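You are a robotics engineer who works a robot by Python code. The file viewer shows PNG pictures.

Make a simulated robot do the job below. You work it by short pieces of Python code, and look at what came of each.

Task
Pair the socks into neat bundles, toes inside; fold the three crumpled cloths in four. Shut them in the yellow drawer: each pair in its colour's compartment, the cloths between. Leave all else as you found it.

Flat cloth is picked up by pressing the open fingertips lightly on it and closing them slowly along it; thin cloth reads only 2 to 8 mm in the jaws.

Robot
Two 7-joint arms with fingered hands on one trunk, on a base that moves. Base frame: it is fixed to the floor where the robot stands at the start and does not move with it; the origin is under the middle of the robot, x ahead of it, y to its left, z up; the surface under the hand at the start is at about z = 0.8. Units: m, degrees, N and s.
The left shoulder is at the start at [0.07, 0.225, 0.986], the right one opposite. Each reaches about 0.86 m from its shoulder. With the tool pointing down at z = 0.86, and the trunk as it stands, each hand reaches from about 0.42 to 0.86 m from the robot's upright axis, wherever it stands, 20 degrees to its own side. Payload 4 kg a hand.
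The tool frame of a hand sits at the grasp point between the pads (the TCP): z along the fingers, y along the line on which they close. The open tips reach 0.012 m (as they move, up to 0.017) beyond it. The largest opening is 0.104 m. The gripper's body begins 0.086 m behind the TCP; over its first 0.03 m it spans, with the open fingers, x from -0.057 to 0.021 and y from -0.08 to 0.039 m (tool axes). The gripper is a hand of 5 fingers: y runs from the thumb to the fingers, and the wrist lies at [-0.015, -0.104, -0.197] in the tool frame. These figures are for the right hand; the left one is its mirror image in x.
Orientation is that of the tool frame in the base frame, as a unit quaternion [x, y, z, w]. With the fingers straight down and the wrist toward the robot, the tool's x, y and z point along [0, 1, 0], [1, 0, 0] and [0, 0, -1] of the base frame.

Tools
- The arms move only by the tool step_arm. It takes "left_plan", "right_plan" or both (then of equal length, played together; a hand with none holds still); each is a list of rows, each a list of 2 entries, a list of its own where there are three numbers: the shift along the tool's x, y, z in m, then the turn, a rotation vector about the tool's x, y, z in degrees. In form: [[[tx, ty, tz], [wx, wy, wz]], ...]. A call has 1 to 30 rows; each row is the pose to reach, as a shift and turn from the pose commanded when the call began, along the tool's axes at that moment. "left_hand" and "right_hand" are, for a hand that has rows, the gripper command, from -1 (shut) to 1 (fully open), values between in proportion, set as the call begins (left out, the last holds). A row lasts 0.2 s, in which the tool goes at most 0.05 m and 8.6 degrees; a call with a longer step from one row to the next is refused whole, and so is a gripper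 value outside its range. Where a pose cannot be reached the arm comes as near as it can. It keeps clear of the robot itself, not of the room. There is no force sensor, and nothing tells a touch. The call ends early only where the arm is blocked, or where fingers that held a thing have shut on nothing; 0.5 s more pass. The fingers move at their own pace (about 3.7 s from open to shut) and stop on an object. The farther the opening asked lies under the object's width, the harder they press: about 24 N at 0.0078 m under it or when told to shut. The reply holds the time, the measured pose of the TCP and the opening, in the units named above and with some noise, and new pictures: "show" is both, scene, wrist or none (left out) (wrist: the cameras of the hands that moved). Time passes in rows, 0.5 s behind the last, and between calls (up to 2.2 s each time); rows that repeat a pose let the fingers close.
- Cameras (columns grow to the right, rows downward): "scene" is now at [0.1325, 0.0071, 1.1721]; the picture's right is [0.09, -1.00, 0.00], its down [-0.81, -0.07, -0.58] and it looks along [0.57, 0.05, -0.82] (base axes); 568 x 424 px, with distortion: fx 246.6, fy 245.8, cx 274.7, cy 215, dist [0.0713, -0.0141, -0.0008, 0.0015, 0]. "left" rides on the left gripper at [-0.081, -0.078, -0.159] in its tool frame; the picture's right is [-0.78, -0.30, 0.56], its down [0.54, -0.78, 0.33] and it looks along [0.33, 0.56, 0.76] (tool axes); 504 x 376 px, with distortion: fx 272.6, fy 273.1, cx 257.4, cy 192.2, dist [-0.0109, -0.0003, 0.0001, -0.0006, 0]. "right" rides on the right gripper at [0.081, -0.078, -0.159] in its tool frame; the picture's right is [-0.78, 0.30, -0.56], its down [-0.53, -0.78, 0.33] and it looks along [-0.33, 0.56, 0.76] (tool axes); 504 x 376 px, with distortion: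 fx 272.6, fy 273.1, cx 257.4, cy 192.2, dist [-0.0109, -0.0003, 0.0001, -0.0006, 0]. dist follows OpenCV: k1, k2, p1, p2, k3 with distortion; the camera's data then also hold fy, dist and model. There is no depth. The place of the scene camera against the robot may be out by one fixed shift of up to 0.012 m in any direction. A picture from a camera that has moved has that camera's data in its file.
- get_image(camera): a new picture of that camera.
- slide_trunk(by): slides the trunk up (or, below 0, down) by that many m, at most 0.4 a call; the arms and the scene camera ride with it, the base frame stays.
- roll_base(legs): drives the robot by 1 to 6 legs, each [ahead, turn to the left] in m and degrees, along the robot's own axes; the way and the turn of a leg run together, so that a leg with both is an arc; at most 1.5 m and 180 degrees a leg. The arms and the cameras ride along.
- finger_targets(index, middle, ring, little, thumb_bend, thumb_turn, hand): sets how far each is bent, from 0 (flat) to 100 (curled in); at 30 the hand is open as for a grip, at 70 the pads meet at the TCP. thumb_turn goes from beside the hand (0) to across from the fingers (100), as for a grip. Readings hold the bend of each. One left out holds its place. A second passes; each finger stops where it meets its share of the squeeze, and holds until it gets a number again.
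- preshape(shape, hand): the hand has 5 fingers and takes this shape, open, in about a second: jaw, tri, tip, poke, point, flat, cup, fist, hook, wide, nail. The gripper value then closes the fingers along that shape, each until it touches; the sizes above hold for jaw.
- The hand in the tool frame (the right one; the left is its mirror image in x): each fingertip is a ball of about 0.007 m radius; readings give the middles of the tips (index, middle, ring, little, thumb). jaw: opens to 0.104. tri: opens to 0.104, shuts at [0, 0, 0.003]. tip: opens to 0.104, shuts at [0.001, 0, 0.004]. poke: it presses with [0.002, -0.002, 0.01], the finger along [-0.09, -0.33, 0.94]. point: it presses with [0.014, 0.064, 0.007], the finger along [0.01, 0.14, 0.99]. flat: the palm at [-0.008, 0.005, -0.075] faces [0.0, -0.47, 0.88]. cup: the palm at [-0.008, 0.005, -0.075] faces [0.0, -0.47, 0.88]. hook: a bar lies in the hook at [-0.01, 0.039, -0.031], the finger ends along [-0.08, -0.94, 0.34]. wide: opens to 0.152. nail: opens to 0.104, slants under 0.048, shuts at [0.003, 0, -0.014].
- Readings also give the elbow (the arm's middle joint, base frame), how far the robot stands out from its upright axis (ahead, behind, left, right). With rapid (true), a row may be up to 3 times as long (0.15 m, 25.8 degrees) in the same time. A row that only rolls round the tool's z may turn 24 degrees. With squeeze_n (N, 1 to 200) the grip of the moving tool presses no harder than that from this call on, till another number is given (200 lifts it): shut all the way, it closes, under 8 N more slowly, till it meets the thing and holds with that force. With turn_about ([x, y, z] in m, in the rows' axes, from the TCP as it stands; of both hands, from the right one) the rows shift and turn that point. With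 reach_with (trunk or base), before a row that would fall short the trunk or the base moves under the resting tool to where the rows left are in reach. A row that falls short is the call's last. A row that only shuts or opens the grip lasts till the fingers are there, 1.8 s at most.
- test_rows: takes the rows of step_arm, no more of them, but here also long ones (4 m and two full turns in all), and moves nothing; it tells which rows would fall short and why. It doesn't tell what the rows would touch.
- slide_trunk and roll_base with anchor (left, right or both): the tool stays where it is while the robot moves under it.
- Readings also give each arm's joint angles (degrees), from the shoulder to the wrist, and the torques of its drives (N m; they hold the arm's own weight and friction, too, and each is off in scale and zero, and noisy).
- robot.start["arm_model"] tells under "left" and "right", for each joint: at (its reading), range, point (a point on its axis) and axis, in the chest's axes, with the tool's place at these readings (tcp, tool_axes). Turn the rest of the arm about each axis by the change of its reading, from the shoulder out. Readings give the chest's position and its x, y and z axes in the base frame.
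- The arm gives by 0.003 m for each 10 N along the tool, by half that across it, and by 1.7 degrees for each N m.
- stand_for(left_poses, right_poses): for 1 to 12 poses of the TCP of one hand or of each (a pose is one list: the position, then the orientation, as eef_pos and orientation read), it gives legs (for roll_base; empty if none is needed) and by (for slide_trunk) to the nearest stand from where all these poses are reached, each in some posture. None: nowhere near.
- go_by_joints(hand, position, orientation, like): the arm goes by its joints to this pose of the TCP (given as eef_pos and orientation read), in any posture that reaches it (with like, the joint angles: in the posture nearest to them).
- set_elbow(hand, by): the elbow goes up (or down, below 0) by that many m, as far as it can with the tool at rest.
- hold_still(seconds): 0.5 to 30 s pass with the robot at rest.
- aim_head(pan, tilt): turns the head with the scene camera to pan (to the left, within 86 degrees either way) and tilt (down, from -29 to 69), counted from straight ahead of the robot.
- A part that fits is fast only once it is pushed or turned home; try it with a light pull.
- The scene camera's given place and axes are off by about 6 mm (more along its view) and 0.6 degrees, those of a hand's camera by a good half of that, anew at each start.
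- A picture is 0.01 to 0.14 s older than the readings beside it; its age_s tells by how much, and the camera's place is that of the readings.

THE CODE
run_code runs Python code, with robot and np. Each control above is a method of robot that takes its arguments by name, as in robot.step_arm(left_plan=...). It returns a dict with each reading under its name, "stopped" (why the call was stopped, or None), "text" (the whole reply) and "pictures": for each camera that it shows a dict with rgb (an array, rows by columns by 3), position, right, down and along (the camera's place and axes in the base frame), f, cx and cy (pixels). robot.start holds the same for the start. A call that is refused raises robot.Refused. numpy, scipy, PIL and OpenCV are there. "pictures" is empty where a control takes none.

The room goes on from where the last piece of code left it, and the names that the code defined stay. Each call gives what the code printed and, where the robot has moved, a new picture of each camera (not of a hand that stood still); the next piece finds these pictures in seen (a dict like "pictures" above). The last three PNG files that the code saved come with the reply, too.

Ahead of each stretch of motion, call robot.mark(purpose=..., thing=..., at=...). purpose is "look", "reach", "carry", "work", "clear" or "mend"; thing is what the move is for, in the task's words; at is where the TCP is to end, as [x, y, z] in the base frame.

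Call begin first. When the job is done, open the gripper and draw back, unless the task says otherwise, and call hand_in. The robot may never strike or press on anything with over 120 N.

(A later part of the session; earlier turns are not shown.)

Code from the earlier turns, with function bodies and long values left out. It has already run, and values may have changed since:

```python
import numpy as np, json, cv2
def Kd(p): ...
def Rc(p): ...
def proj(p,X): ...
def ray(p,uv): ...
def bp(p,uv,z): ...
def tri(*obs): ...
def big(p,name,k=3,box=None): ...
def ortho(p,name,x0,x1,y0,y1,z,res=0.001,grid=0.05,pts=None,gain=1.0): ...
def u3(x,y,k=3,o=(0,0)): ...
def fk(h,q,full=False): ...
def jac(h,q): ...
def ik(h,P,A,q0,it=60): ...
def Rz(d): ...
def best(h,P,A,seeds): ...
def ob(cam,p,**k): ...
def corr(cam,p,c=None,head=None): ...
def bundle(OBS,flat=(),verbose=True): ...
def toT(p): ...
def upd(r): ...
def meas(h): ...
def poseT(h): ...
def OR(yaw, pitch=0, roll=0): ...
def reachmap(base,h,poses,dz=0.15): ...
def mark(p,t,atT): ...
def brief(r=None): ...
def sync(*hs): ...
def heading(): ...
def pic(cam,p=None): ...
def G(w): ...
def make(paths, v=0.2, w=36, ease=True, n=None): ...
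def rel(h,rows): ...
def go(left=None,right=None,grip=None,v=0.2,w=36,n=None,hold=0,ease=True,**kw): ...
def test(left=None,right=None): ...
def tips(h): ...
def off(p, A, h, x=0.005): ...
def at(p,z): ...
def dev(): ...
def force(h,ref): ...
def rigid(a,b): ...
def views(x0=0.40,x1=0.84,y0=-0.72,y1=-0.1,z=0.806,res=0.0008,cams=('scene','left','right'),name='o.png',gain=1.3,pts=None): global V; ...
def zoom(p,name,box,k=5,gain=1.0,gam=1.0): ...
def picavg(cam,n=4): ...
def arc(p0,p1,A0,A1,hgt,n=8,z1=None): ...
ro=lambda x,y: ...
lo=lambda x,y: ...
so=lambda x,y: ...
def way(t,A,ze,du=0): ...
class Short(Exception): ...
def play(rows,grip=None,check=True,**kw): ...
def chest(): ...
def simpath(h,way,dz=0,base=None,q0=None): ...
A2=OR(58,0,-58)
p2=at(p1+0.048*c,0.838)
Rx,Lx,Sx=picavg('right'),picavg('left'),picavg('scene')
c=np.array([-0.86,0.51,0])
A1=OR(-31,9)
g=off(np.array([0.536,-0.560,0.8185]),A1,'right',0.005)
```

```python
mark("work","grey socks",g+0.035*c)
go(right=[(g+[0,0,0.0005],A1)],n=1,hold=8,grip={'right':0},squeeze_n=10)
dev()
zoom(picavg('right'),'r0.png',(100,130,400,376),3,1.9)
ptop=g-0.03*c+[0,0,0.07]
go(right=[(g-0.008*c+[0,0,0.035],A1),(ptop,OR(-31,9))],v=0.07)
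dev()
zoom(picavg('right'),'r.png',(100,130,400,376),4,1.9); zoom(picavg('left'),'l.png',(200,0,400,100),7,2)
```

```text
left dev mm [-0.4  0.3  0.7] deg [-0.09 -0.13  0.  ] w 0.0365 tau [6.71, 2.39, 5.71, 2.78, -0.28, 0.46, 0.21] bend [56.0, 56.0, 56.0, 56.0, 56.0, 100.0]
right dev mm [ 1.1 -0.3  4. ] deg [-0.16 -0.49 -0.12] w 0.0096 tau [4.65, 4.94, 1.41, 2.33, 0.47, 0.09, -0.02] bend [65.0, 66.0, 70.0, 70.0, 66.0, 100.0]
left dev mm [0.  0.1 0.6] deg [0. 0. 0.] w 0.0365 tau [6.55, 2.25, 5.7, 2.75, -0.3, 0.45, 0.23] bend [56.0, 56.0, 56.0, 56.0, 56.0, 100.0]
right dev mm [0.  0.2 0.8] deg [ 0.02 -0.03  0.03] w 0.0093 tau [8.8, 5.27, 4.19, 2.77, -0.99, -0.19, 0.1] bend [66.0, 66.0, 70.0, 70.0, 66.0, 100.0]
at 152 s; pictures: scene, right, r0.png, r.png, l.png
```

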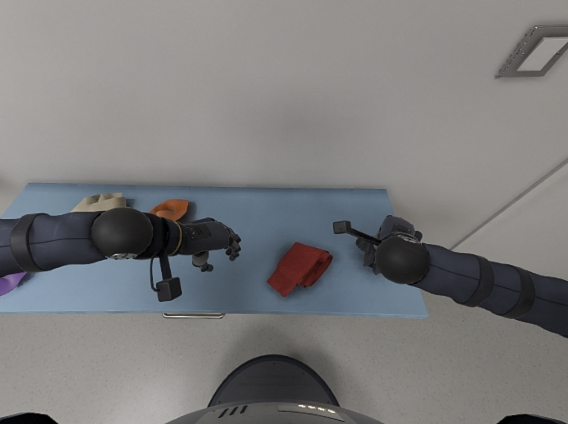

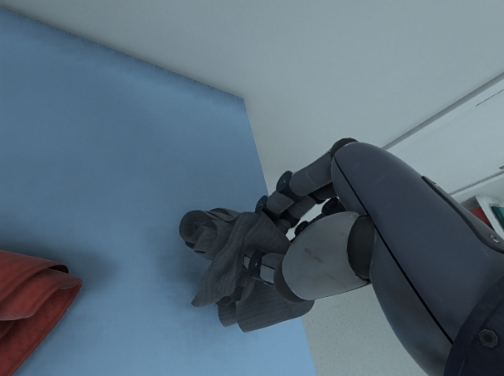

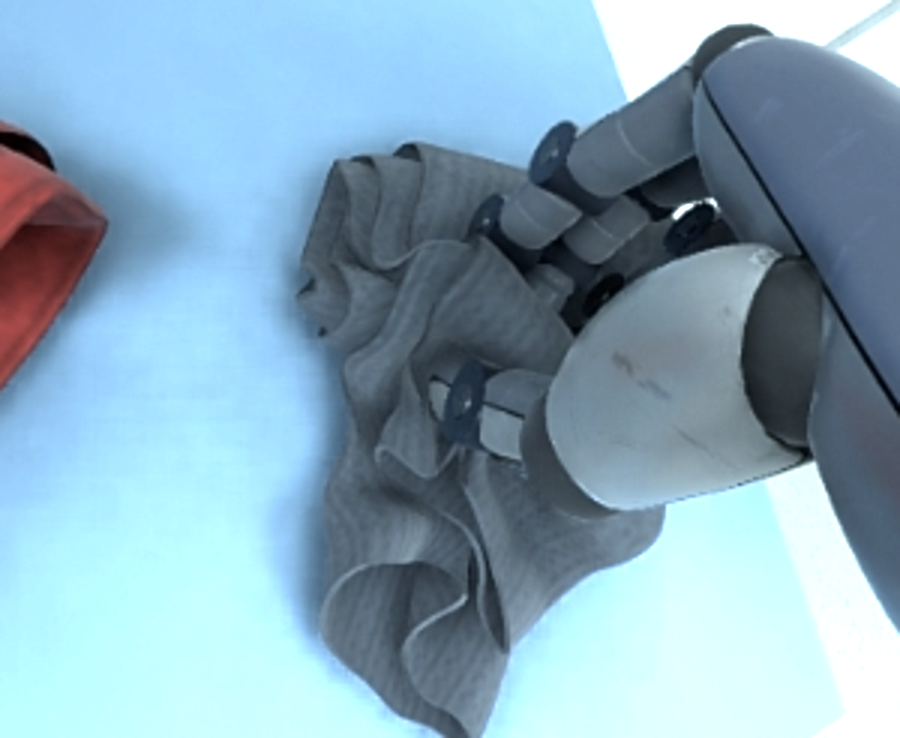

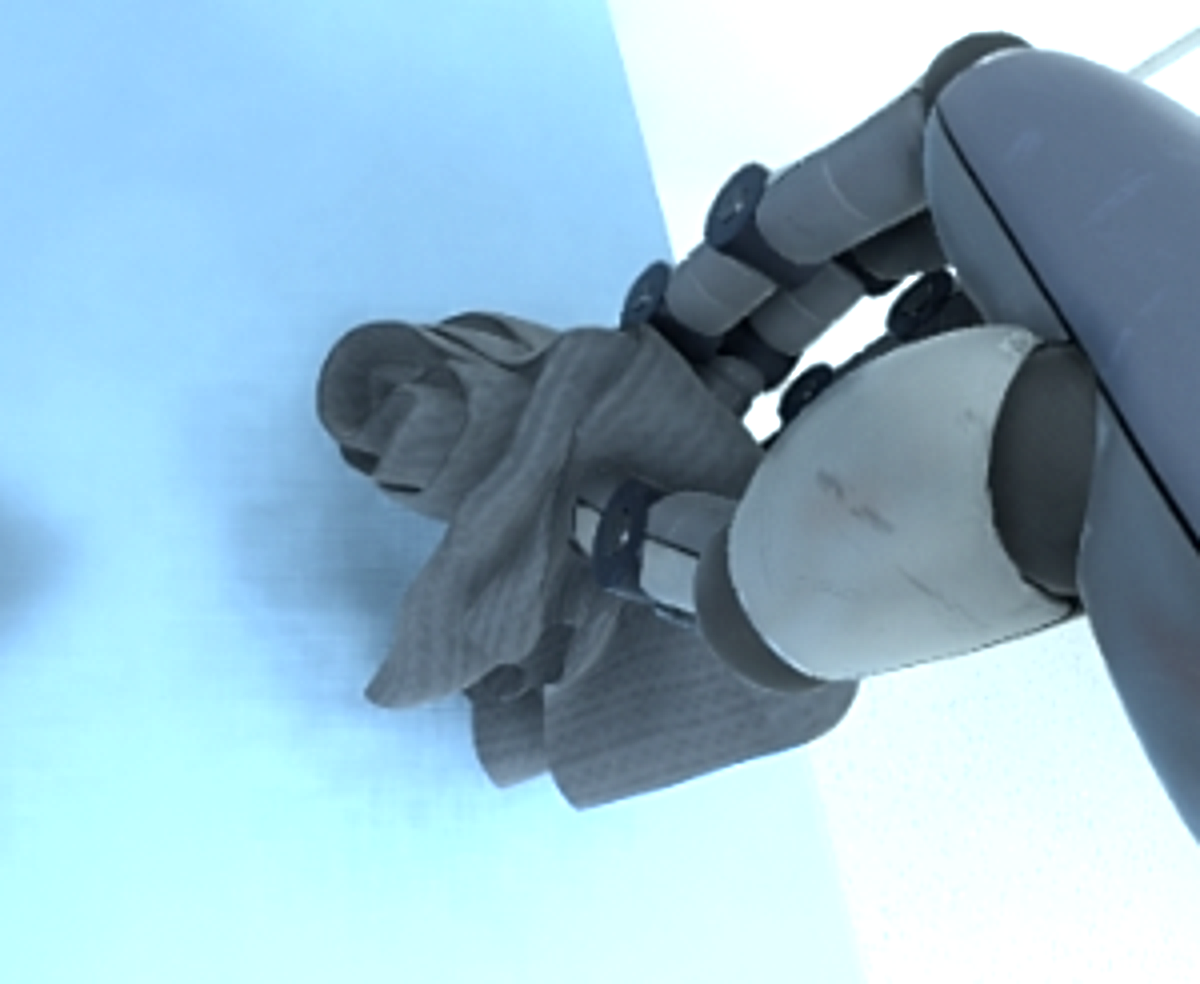

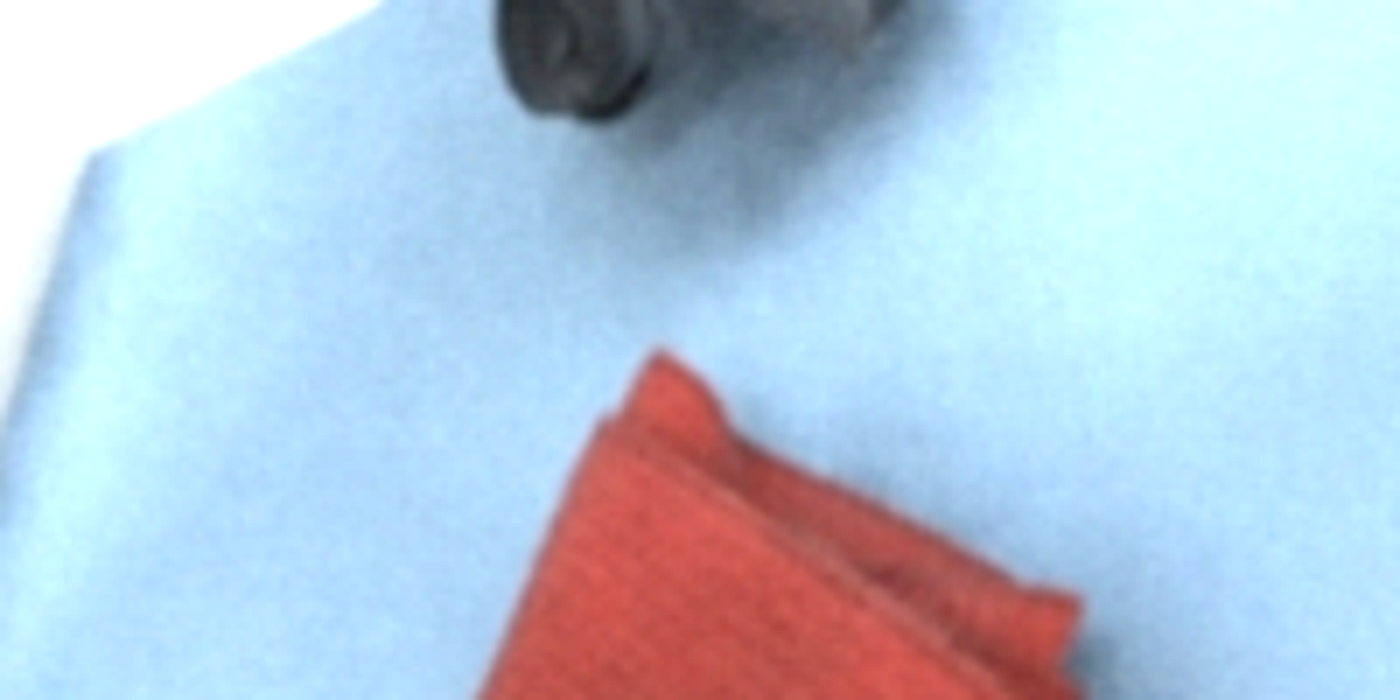

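```python
A3=OR(-31,40); pa=ptop-0.035*c+[0,0,0.0]; pend=at(g+0.012*c,0.828)
go(right=[(pa,A3)],v=0.08,w=25)
zoom(picavg('right'),'r0.png',(100,130,400,376),3,1.9); zoom(picavg('left'),'l0.png',(200,0,400,100),6,2)
go(right=[(at(pa+0.012*c,0.866),A3),(at(pa+0.045*c,0.845),A3),(pend,A3)],v=0.06)
dev()
zoom(picavg('left'),'l.png',(200,0,400,100),6,2)
```

```text
left dev mm [-0.2  0.1  0.6] deg [0. 0. 0.] w 0.0365 tau [6.41, 2.04, 5.7, 2.78, -0.33, 0.49, 0.21] bend [56.0, 56.0, 56.0, 56.0, 56.0, 100.0]
right dev mm [0.  0.5 0.9] deg [ 0.09 -0.38  0.21] w 0.0093 tau [4.8, 3.68, 1.47, 4.15, -0.9, -0.28, 0.07] bend [66.0, 66.0, 70.0, 70.0, 66.0, 100.0]
at 159 s; pictures: scene, right, r0.png, l0.png, l.png
```

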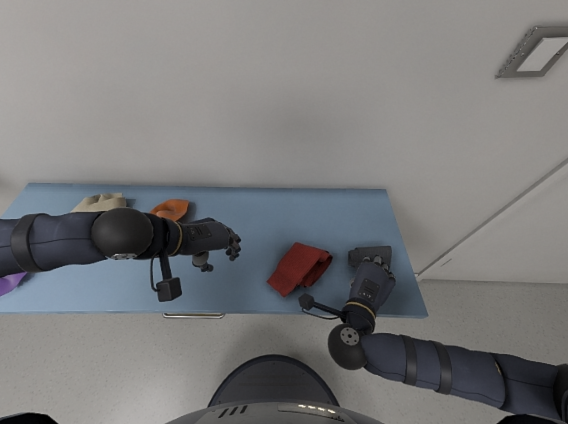

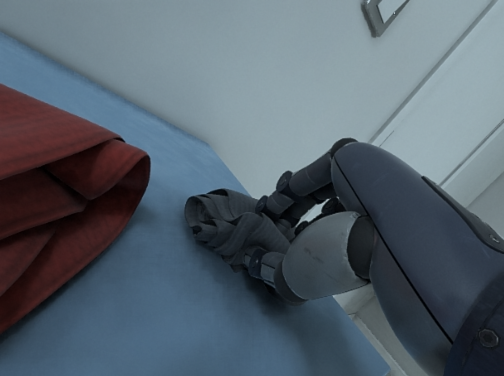

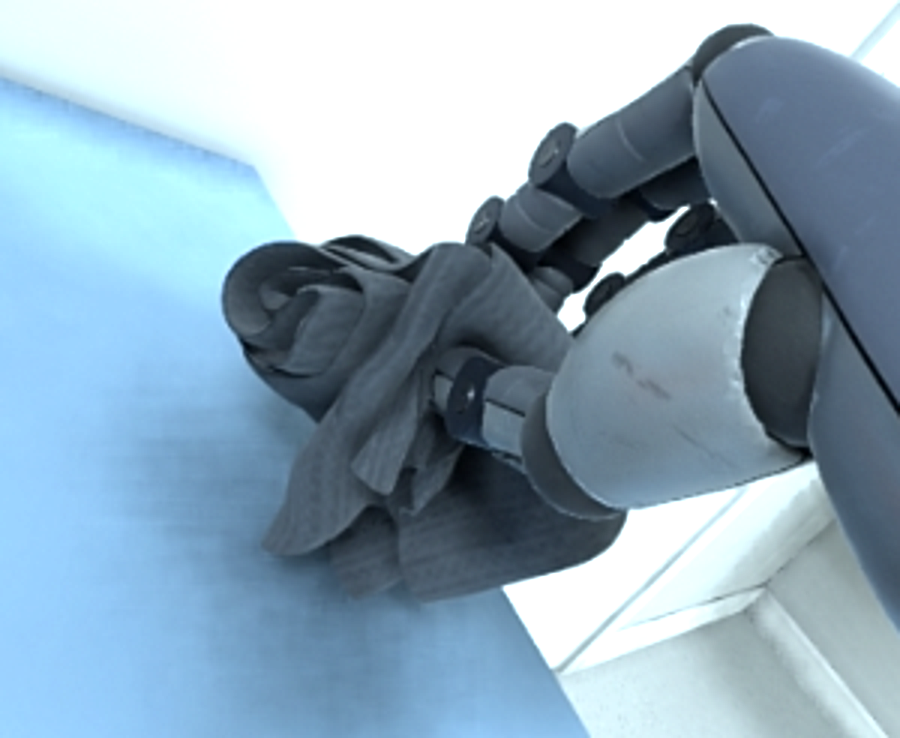

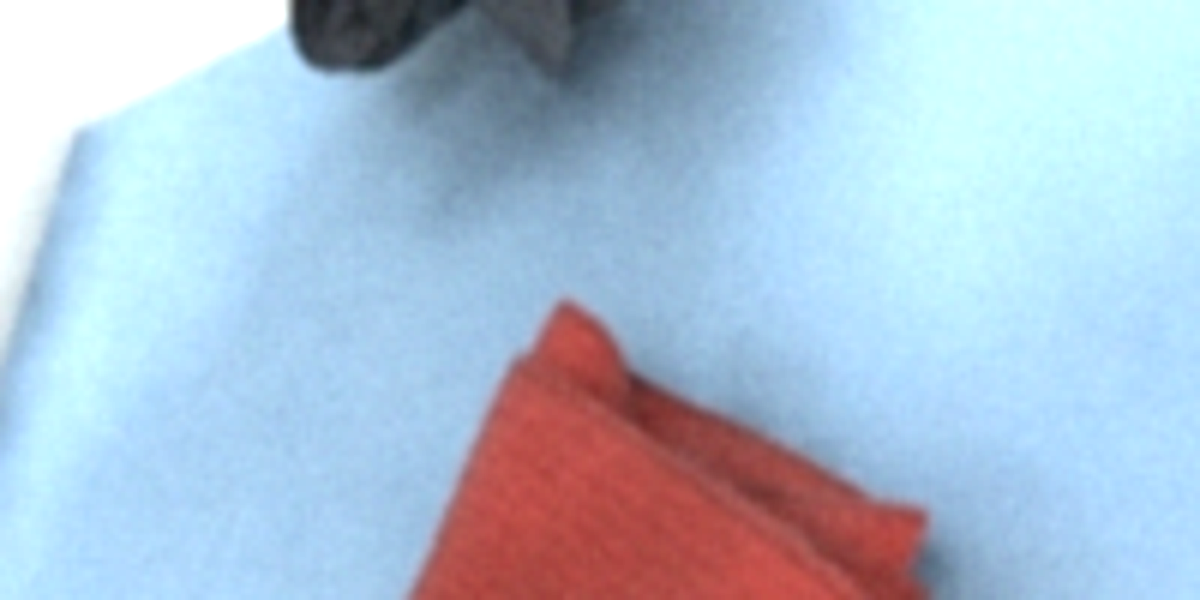

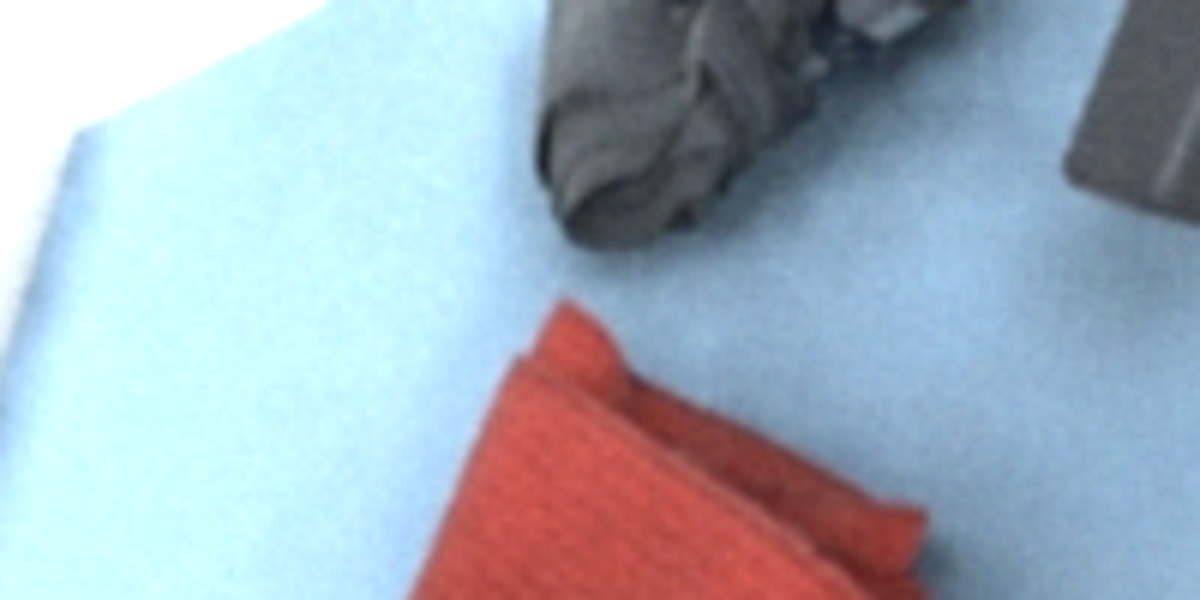

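```python
mark("clear","grey socks",(0.53,-0.56,0.90))
go(right=[(pend+[0,0,0.005],OR(-31,30))],n=6,ease=False,grip={'right':0.05})
go(right=[(pend+[0,0,0.035]+0.008*c,OR(-31,20)),((0.545,-0.575,0.905),OR(-15,0))],v=0.1)
zoom(picavg('right'),'r.png',(100,150,400,376),4,1.9); zoom(picavg('left'),'l.png',(220,0,420,100),7,2);zoom(picavg('scene'),'s.png',(310,200,440,320),7,1.7)
```

```text
at 162 s; pictures: scene, right, r.png, l.png, s.png
```

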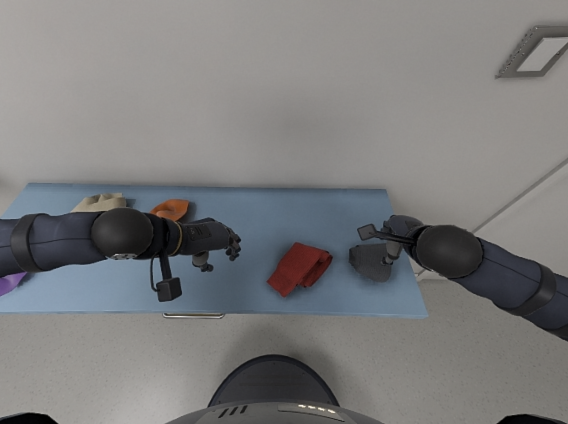

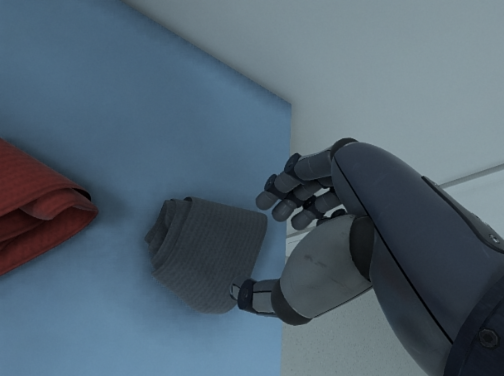

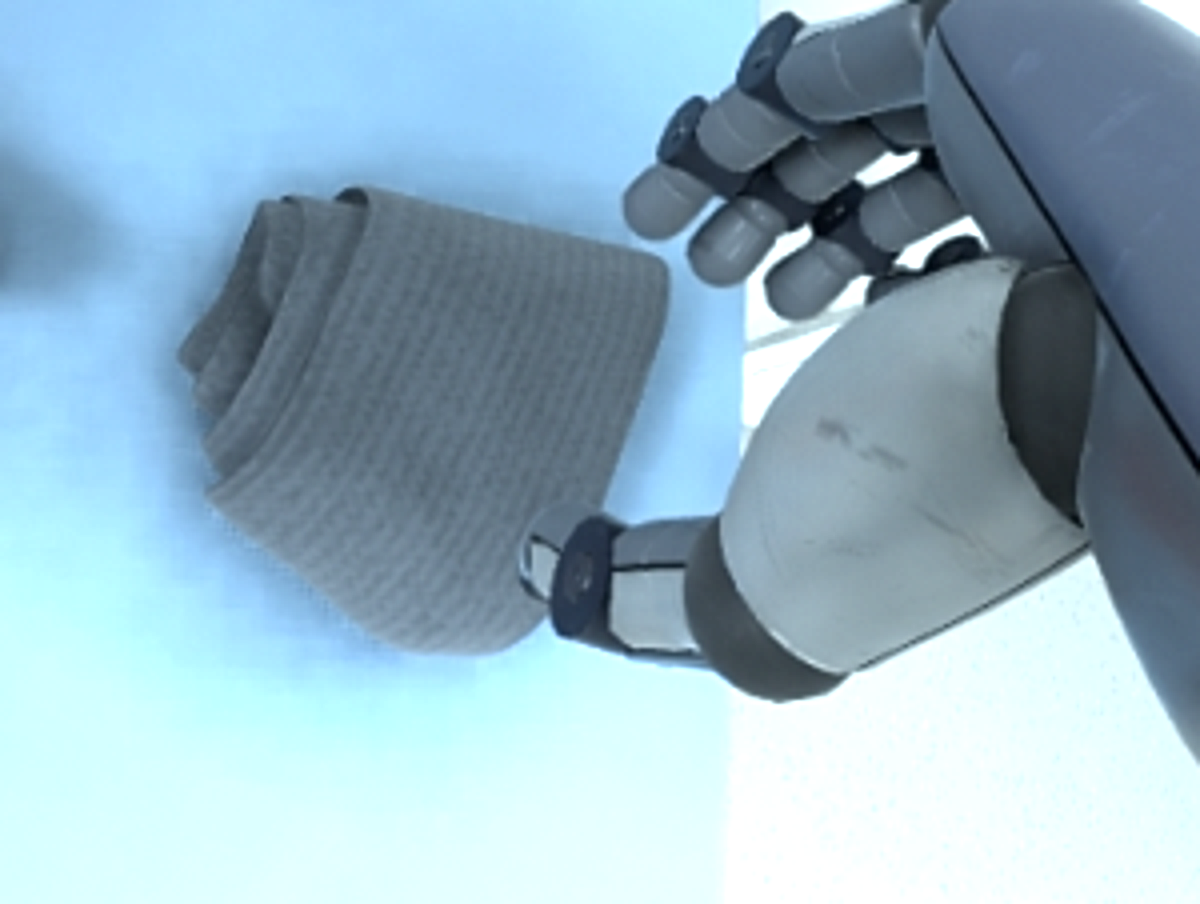

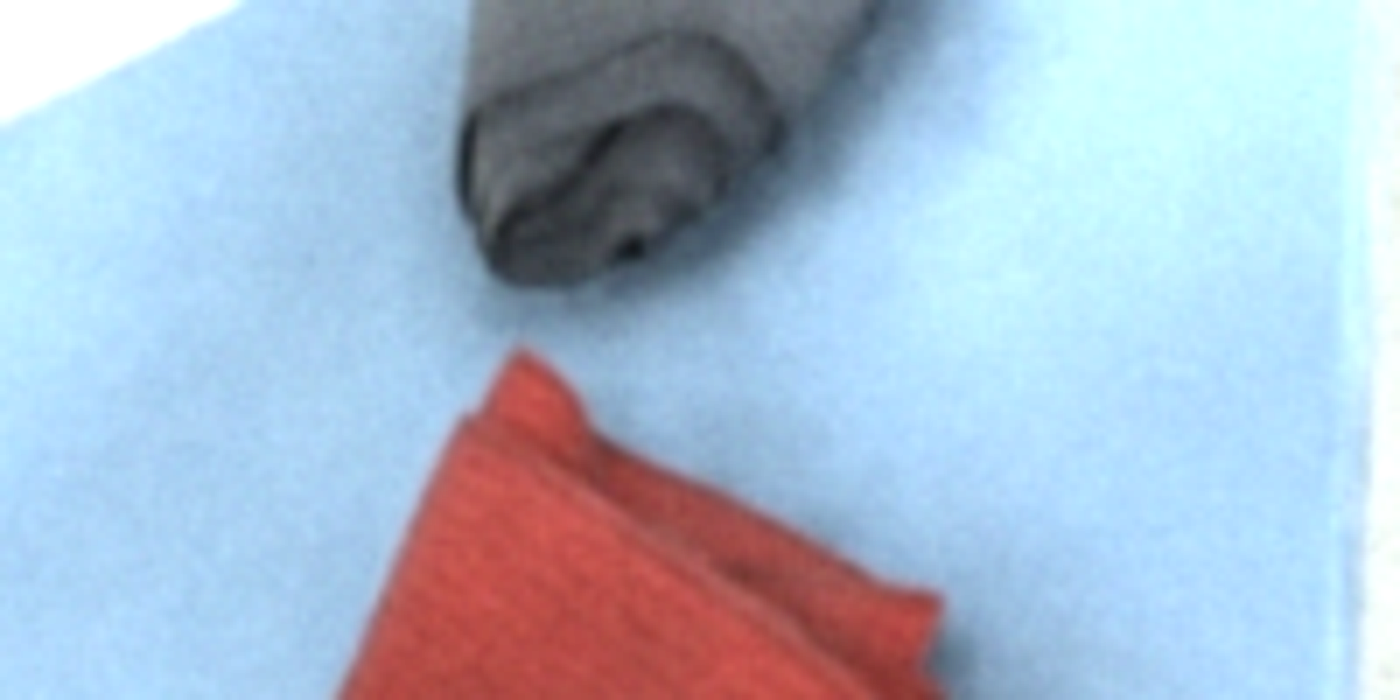

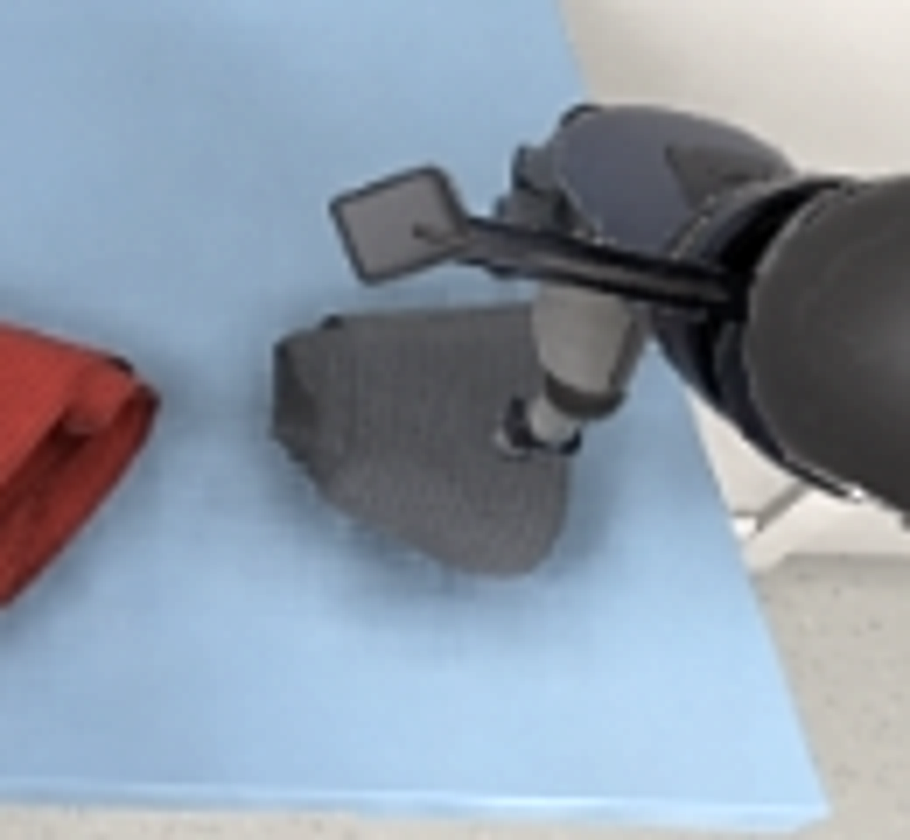

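```python
c=np.array([-0.75,0.66,0]); A1=OR(-41,9); g=off(np.array([0.523,-0.371,0.8195]),A1,'left',0.004)
mark("reach","red socks",g)
go(left=[((0.51,-0.30,0.905),OR(-47,4)),(at(g,0.88),A1)],right=[((0.55,-0.58,0.91),OR(15)),((0.55,-0.585,0.915),OR(45))],grip={'left':0.054},w=38)
go(left=[(g,A1)],v=0.08)
dev(); print(tips('left').round(3))
zoom(picavg('right'),'r.png',(0,0,250,200),5,1.5); zoom(picavg('left'),'l.png',(150,150,400,376),4,2)
```

```text
left dev mm [-0.8  0.5  0.7] deg [ 0.   -0.02 -0.24] w 0.0531 tau [6.78, 1.14, 4.85, 4.36, -0.51, -0.05, 0.2] bend [49.0, 49.0, 49.0, 49.0, 50.0, 100.0]
right dev mm [-0.3 -0.4  0.6] deg [-0.01 -0.26 -0.1 ] w 0.0493 tau [6.81, 9.74, 5.44, 1.42, -0.01, 0.83, 0.03] bend [51.0, 51.0, 51.0, 50.0, 53.0, 100.0]
[[ 0.542 -0.4    0.821]
 [ 0.553 -0.388  0.821]
 [ 0.564 -0.376  0.826]
 [ 0.573 -0.364  0.838]
 [ 0.495 -0.351  0.812]]
at 167 s; pictures: scene, right, left, r.png, l.png
```

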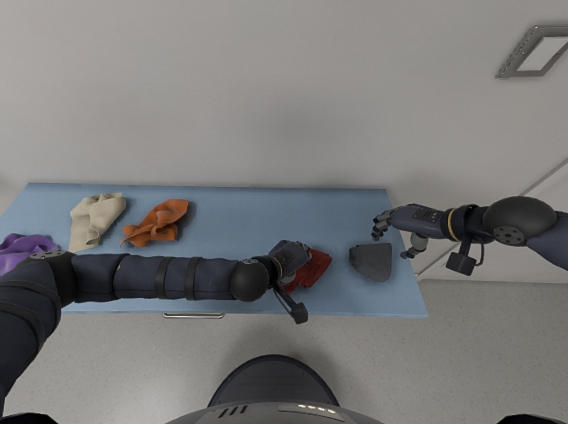

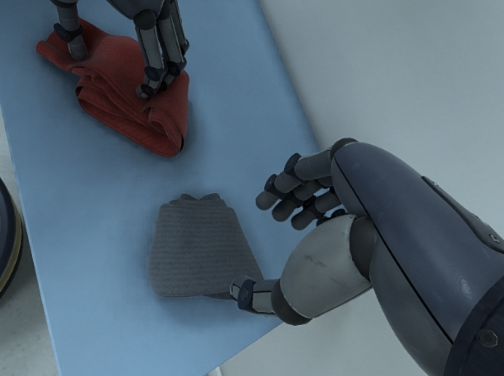

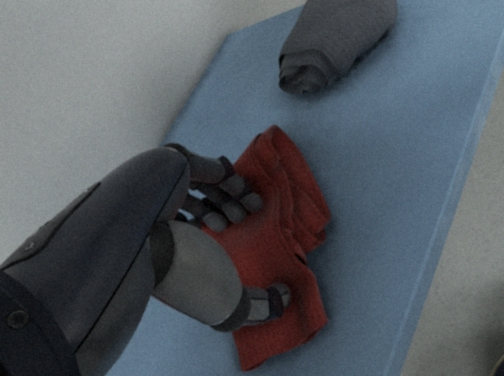

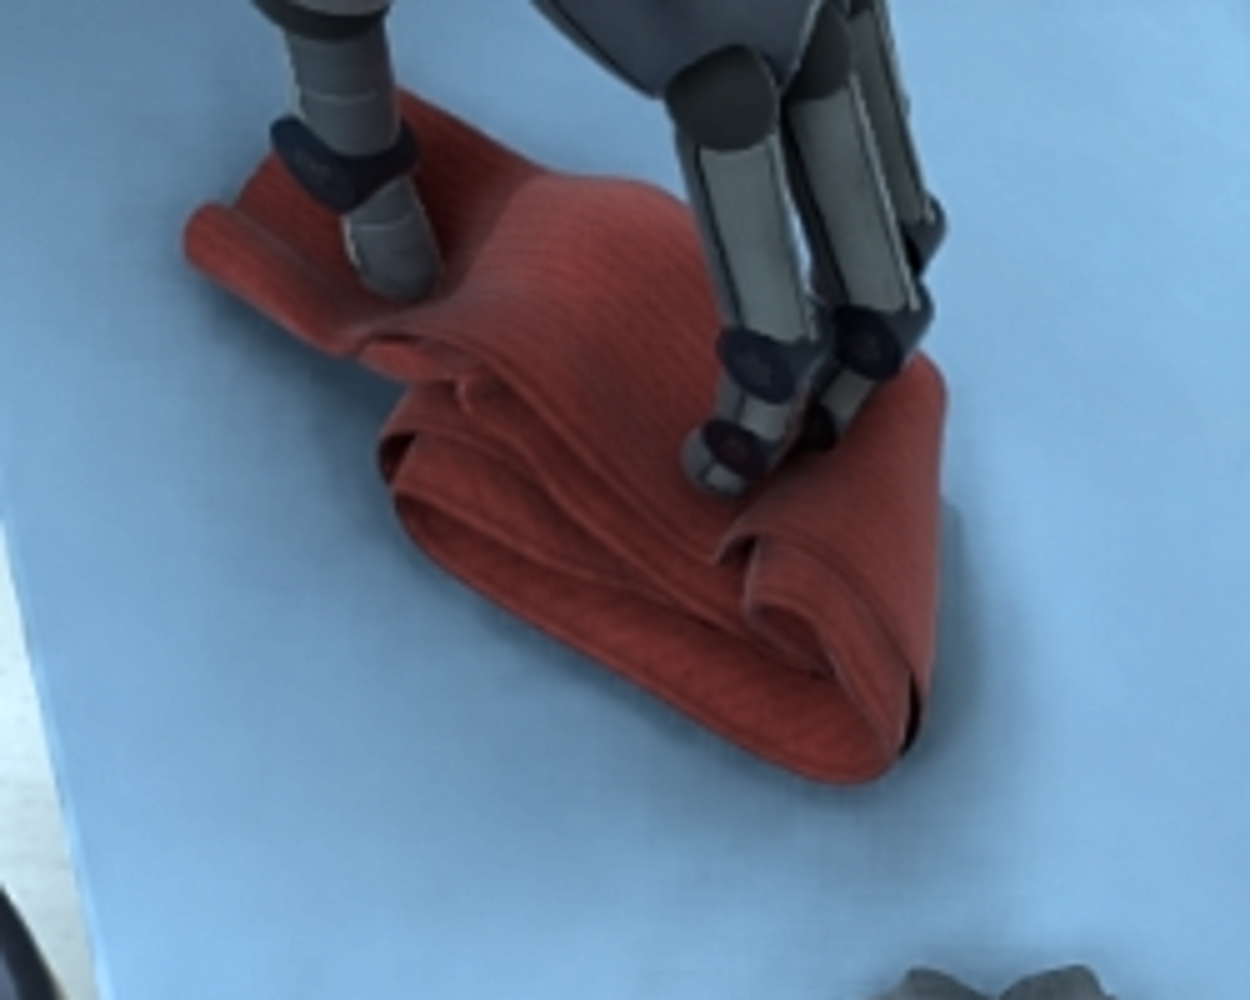

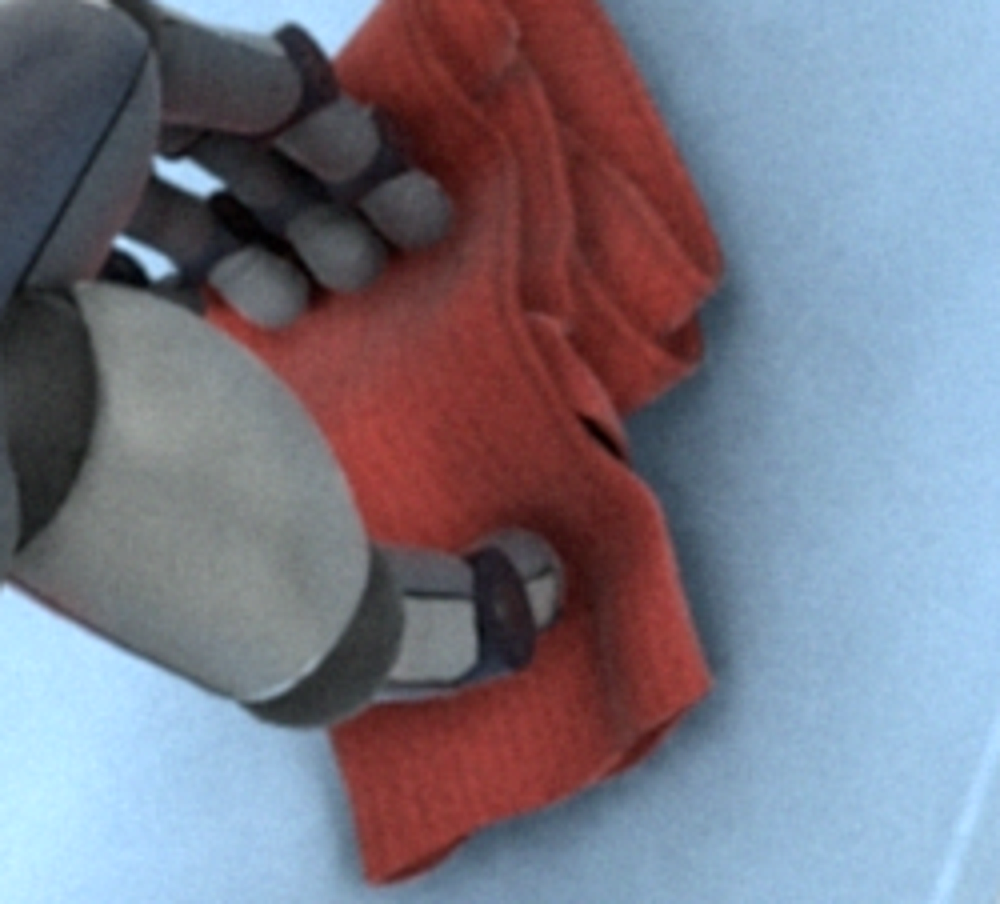

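```python
mark("work","red socks",(0.52,-0.39,0.828))
go(left=[(g-[0,0,0.002],A1)],n=1,hold=8,grip={'left':0},squeeze_n=10)
dev()
zoom(picavg('right'),'r0.png',(0,0,250,200),4,1.5)
A3=OR(-41,40); pa=at(g-0.06*c,0.885)
go(left=[(g-0.01*c+[0,0,0.035],OR(-41,15)),(pa,A3)],v=0.07,w=25)
dev()
zoom(picavg('right'),'r.png',(0,0,300,200),4,1.5); zoom(picavg('left'),'l.png',(150,130,400,376),4,2)
```

```text
left dev mm [ 0.3 -0.4  3.6] deg [-0.18 -0.2  -0.24] w 0.0058 tau [5.75, 1.46, 3.0, 3.0, 0.18, -0.5, 0.11] bend [64.0, 66.0, 71.0, 71.0, 68.0, 100.0]
right dev mm [-0.4 -0.5  0.6] deg [-0.01 -0.26 -0.1 ] w 0.0493 tau [7.17, 9.72, 5.39, 1.36, 0.03, 0.8, 0.04] bend [51.0, 51.0, 51.0, 50.0, 53.0, 100.0]
left dev mm [-0.4 -0.2 -0.3] deg [ 0.25  0.01 -0.14] w 0.0064 tau [6.73, 0.45, 5.49, 5.76, -0.8, 0.16, 0.24] bend [66.0, 67.0, 70.0, 71.0, 68.0, 100.0]
right dev mm [ 0.  -0.4  0.4] deg [-0.01 -0.26 -0.1 ] w 0.0493 tau [7.09, 9.58, 5.4, 1.49, -0.01, 0.82, 0.03] bend [51.0, 51.0, 51.0, 50.0, 53.0, 100.0]
at 174 s; pictures: scene, left, r0.png, r.png, l.png
```

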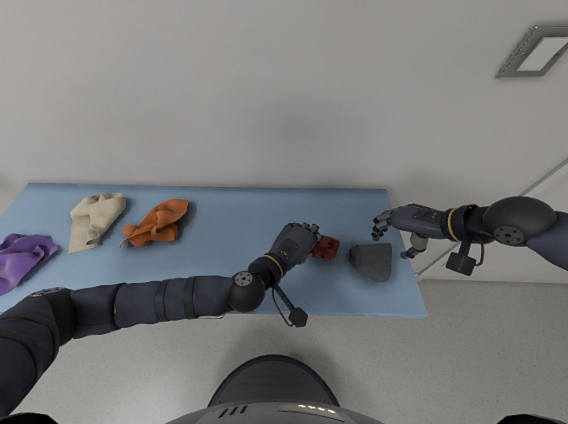

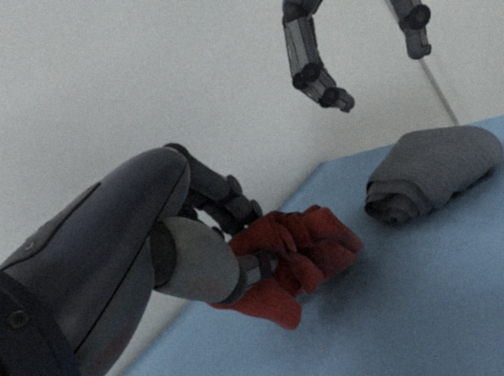

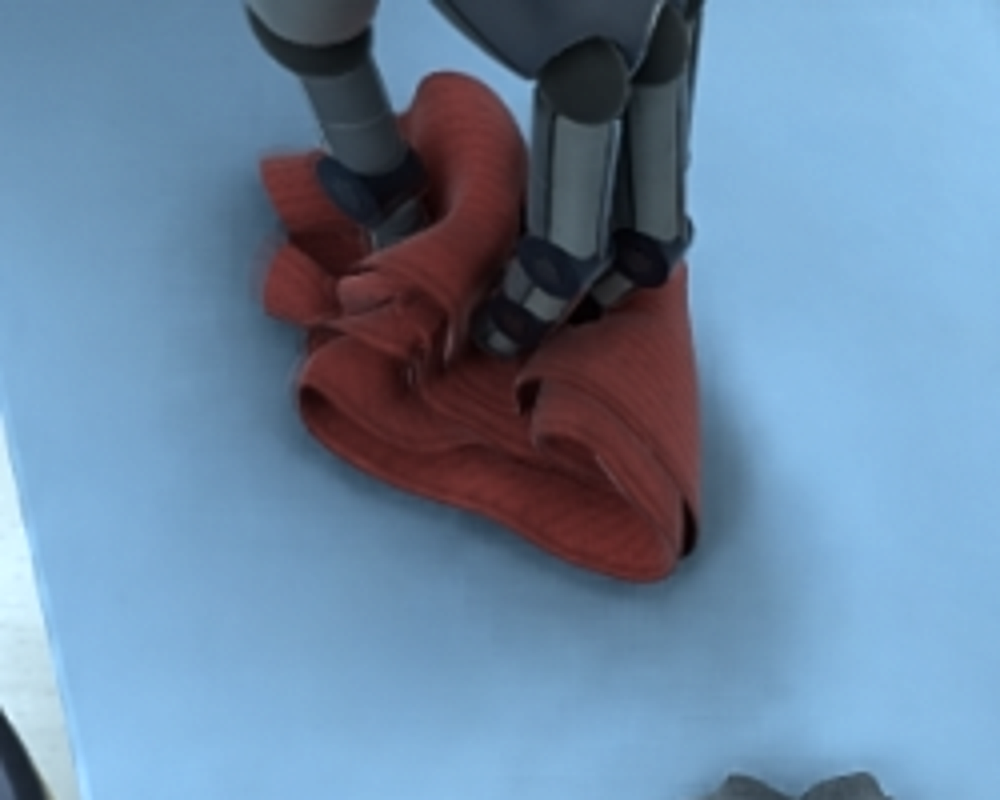

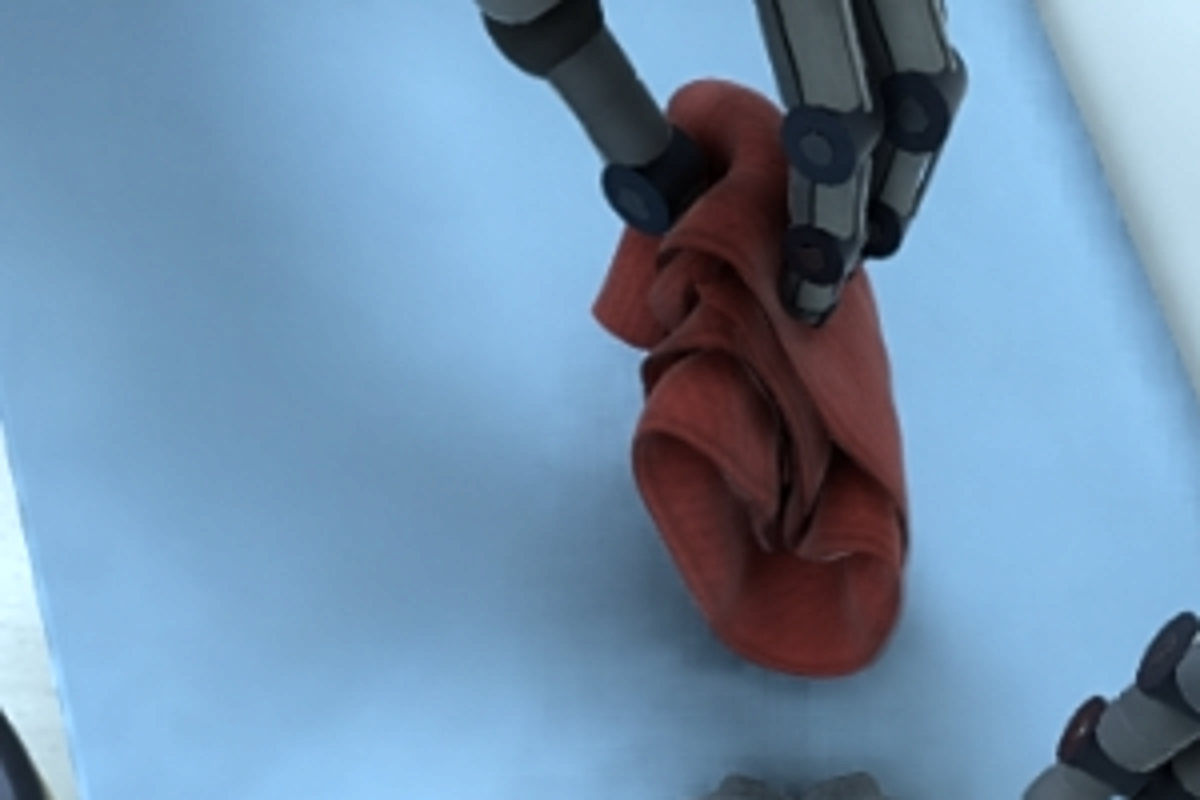

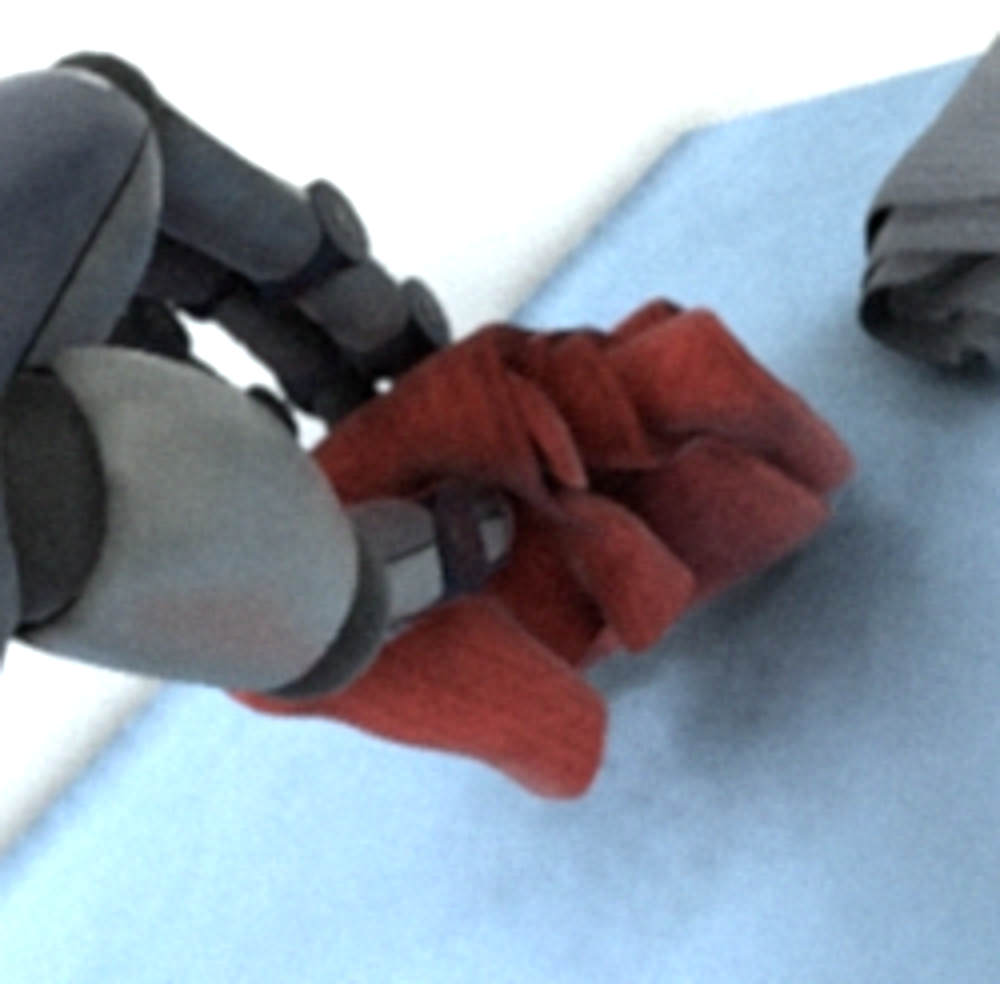

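```python
pend=at(g+0.015*c+[0,-0.005,0],0.827)
go(left=[(at(pa+0.012*c,0.862),A3),(at(pa+0.045*c,0.842),A3),(pend,A3)],v=0.06)
zoom(picavg('right'),'r0.png',(0,0,250,200),4,1.5)
mark("clear","red socks",(0.52,-0.36,0.90))
go(left=[(pend+[0,0,0.005],OR(-41,30))],n=6,ease=False,grip={'left':0.05})
go(left=[(pend+[0,0,0.035]+0.008*c,OR(-41,20)),((0.52,-0.31,0.915),OR(-45,5))],v=0.1)
zoom(picavg('right'),'r.png',(0,0,250,200),5,1.5); zoom(picavg('left'),'l.png',(200,80,440,320),4,2)
```

```text
at 180 s; pictures: scene, left, r0.png, r.png, l.png
```

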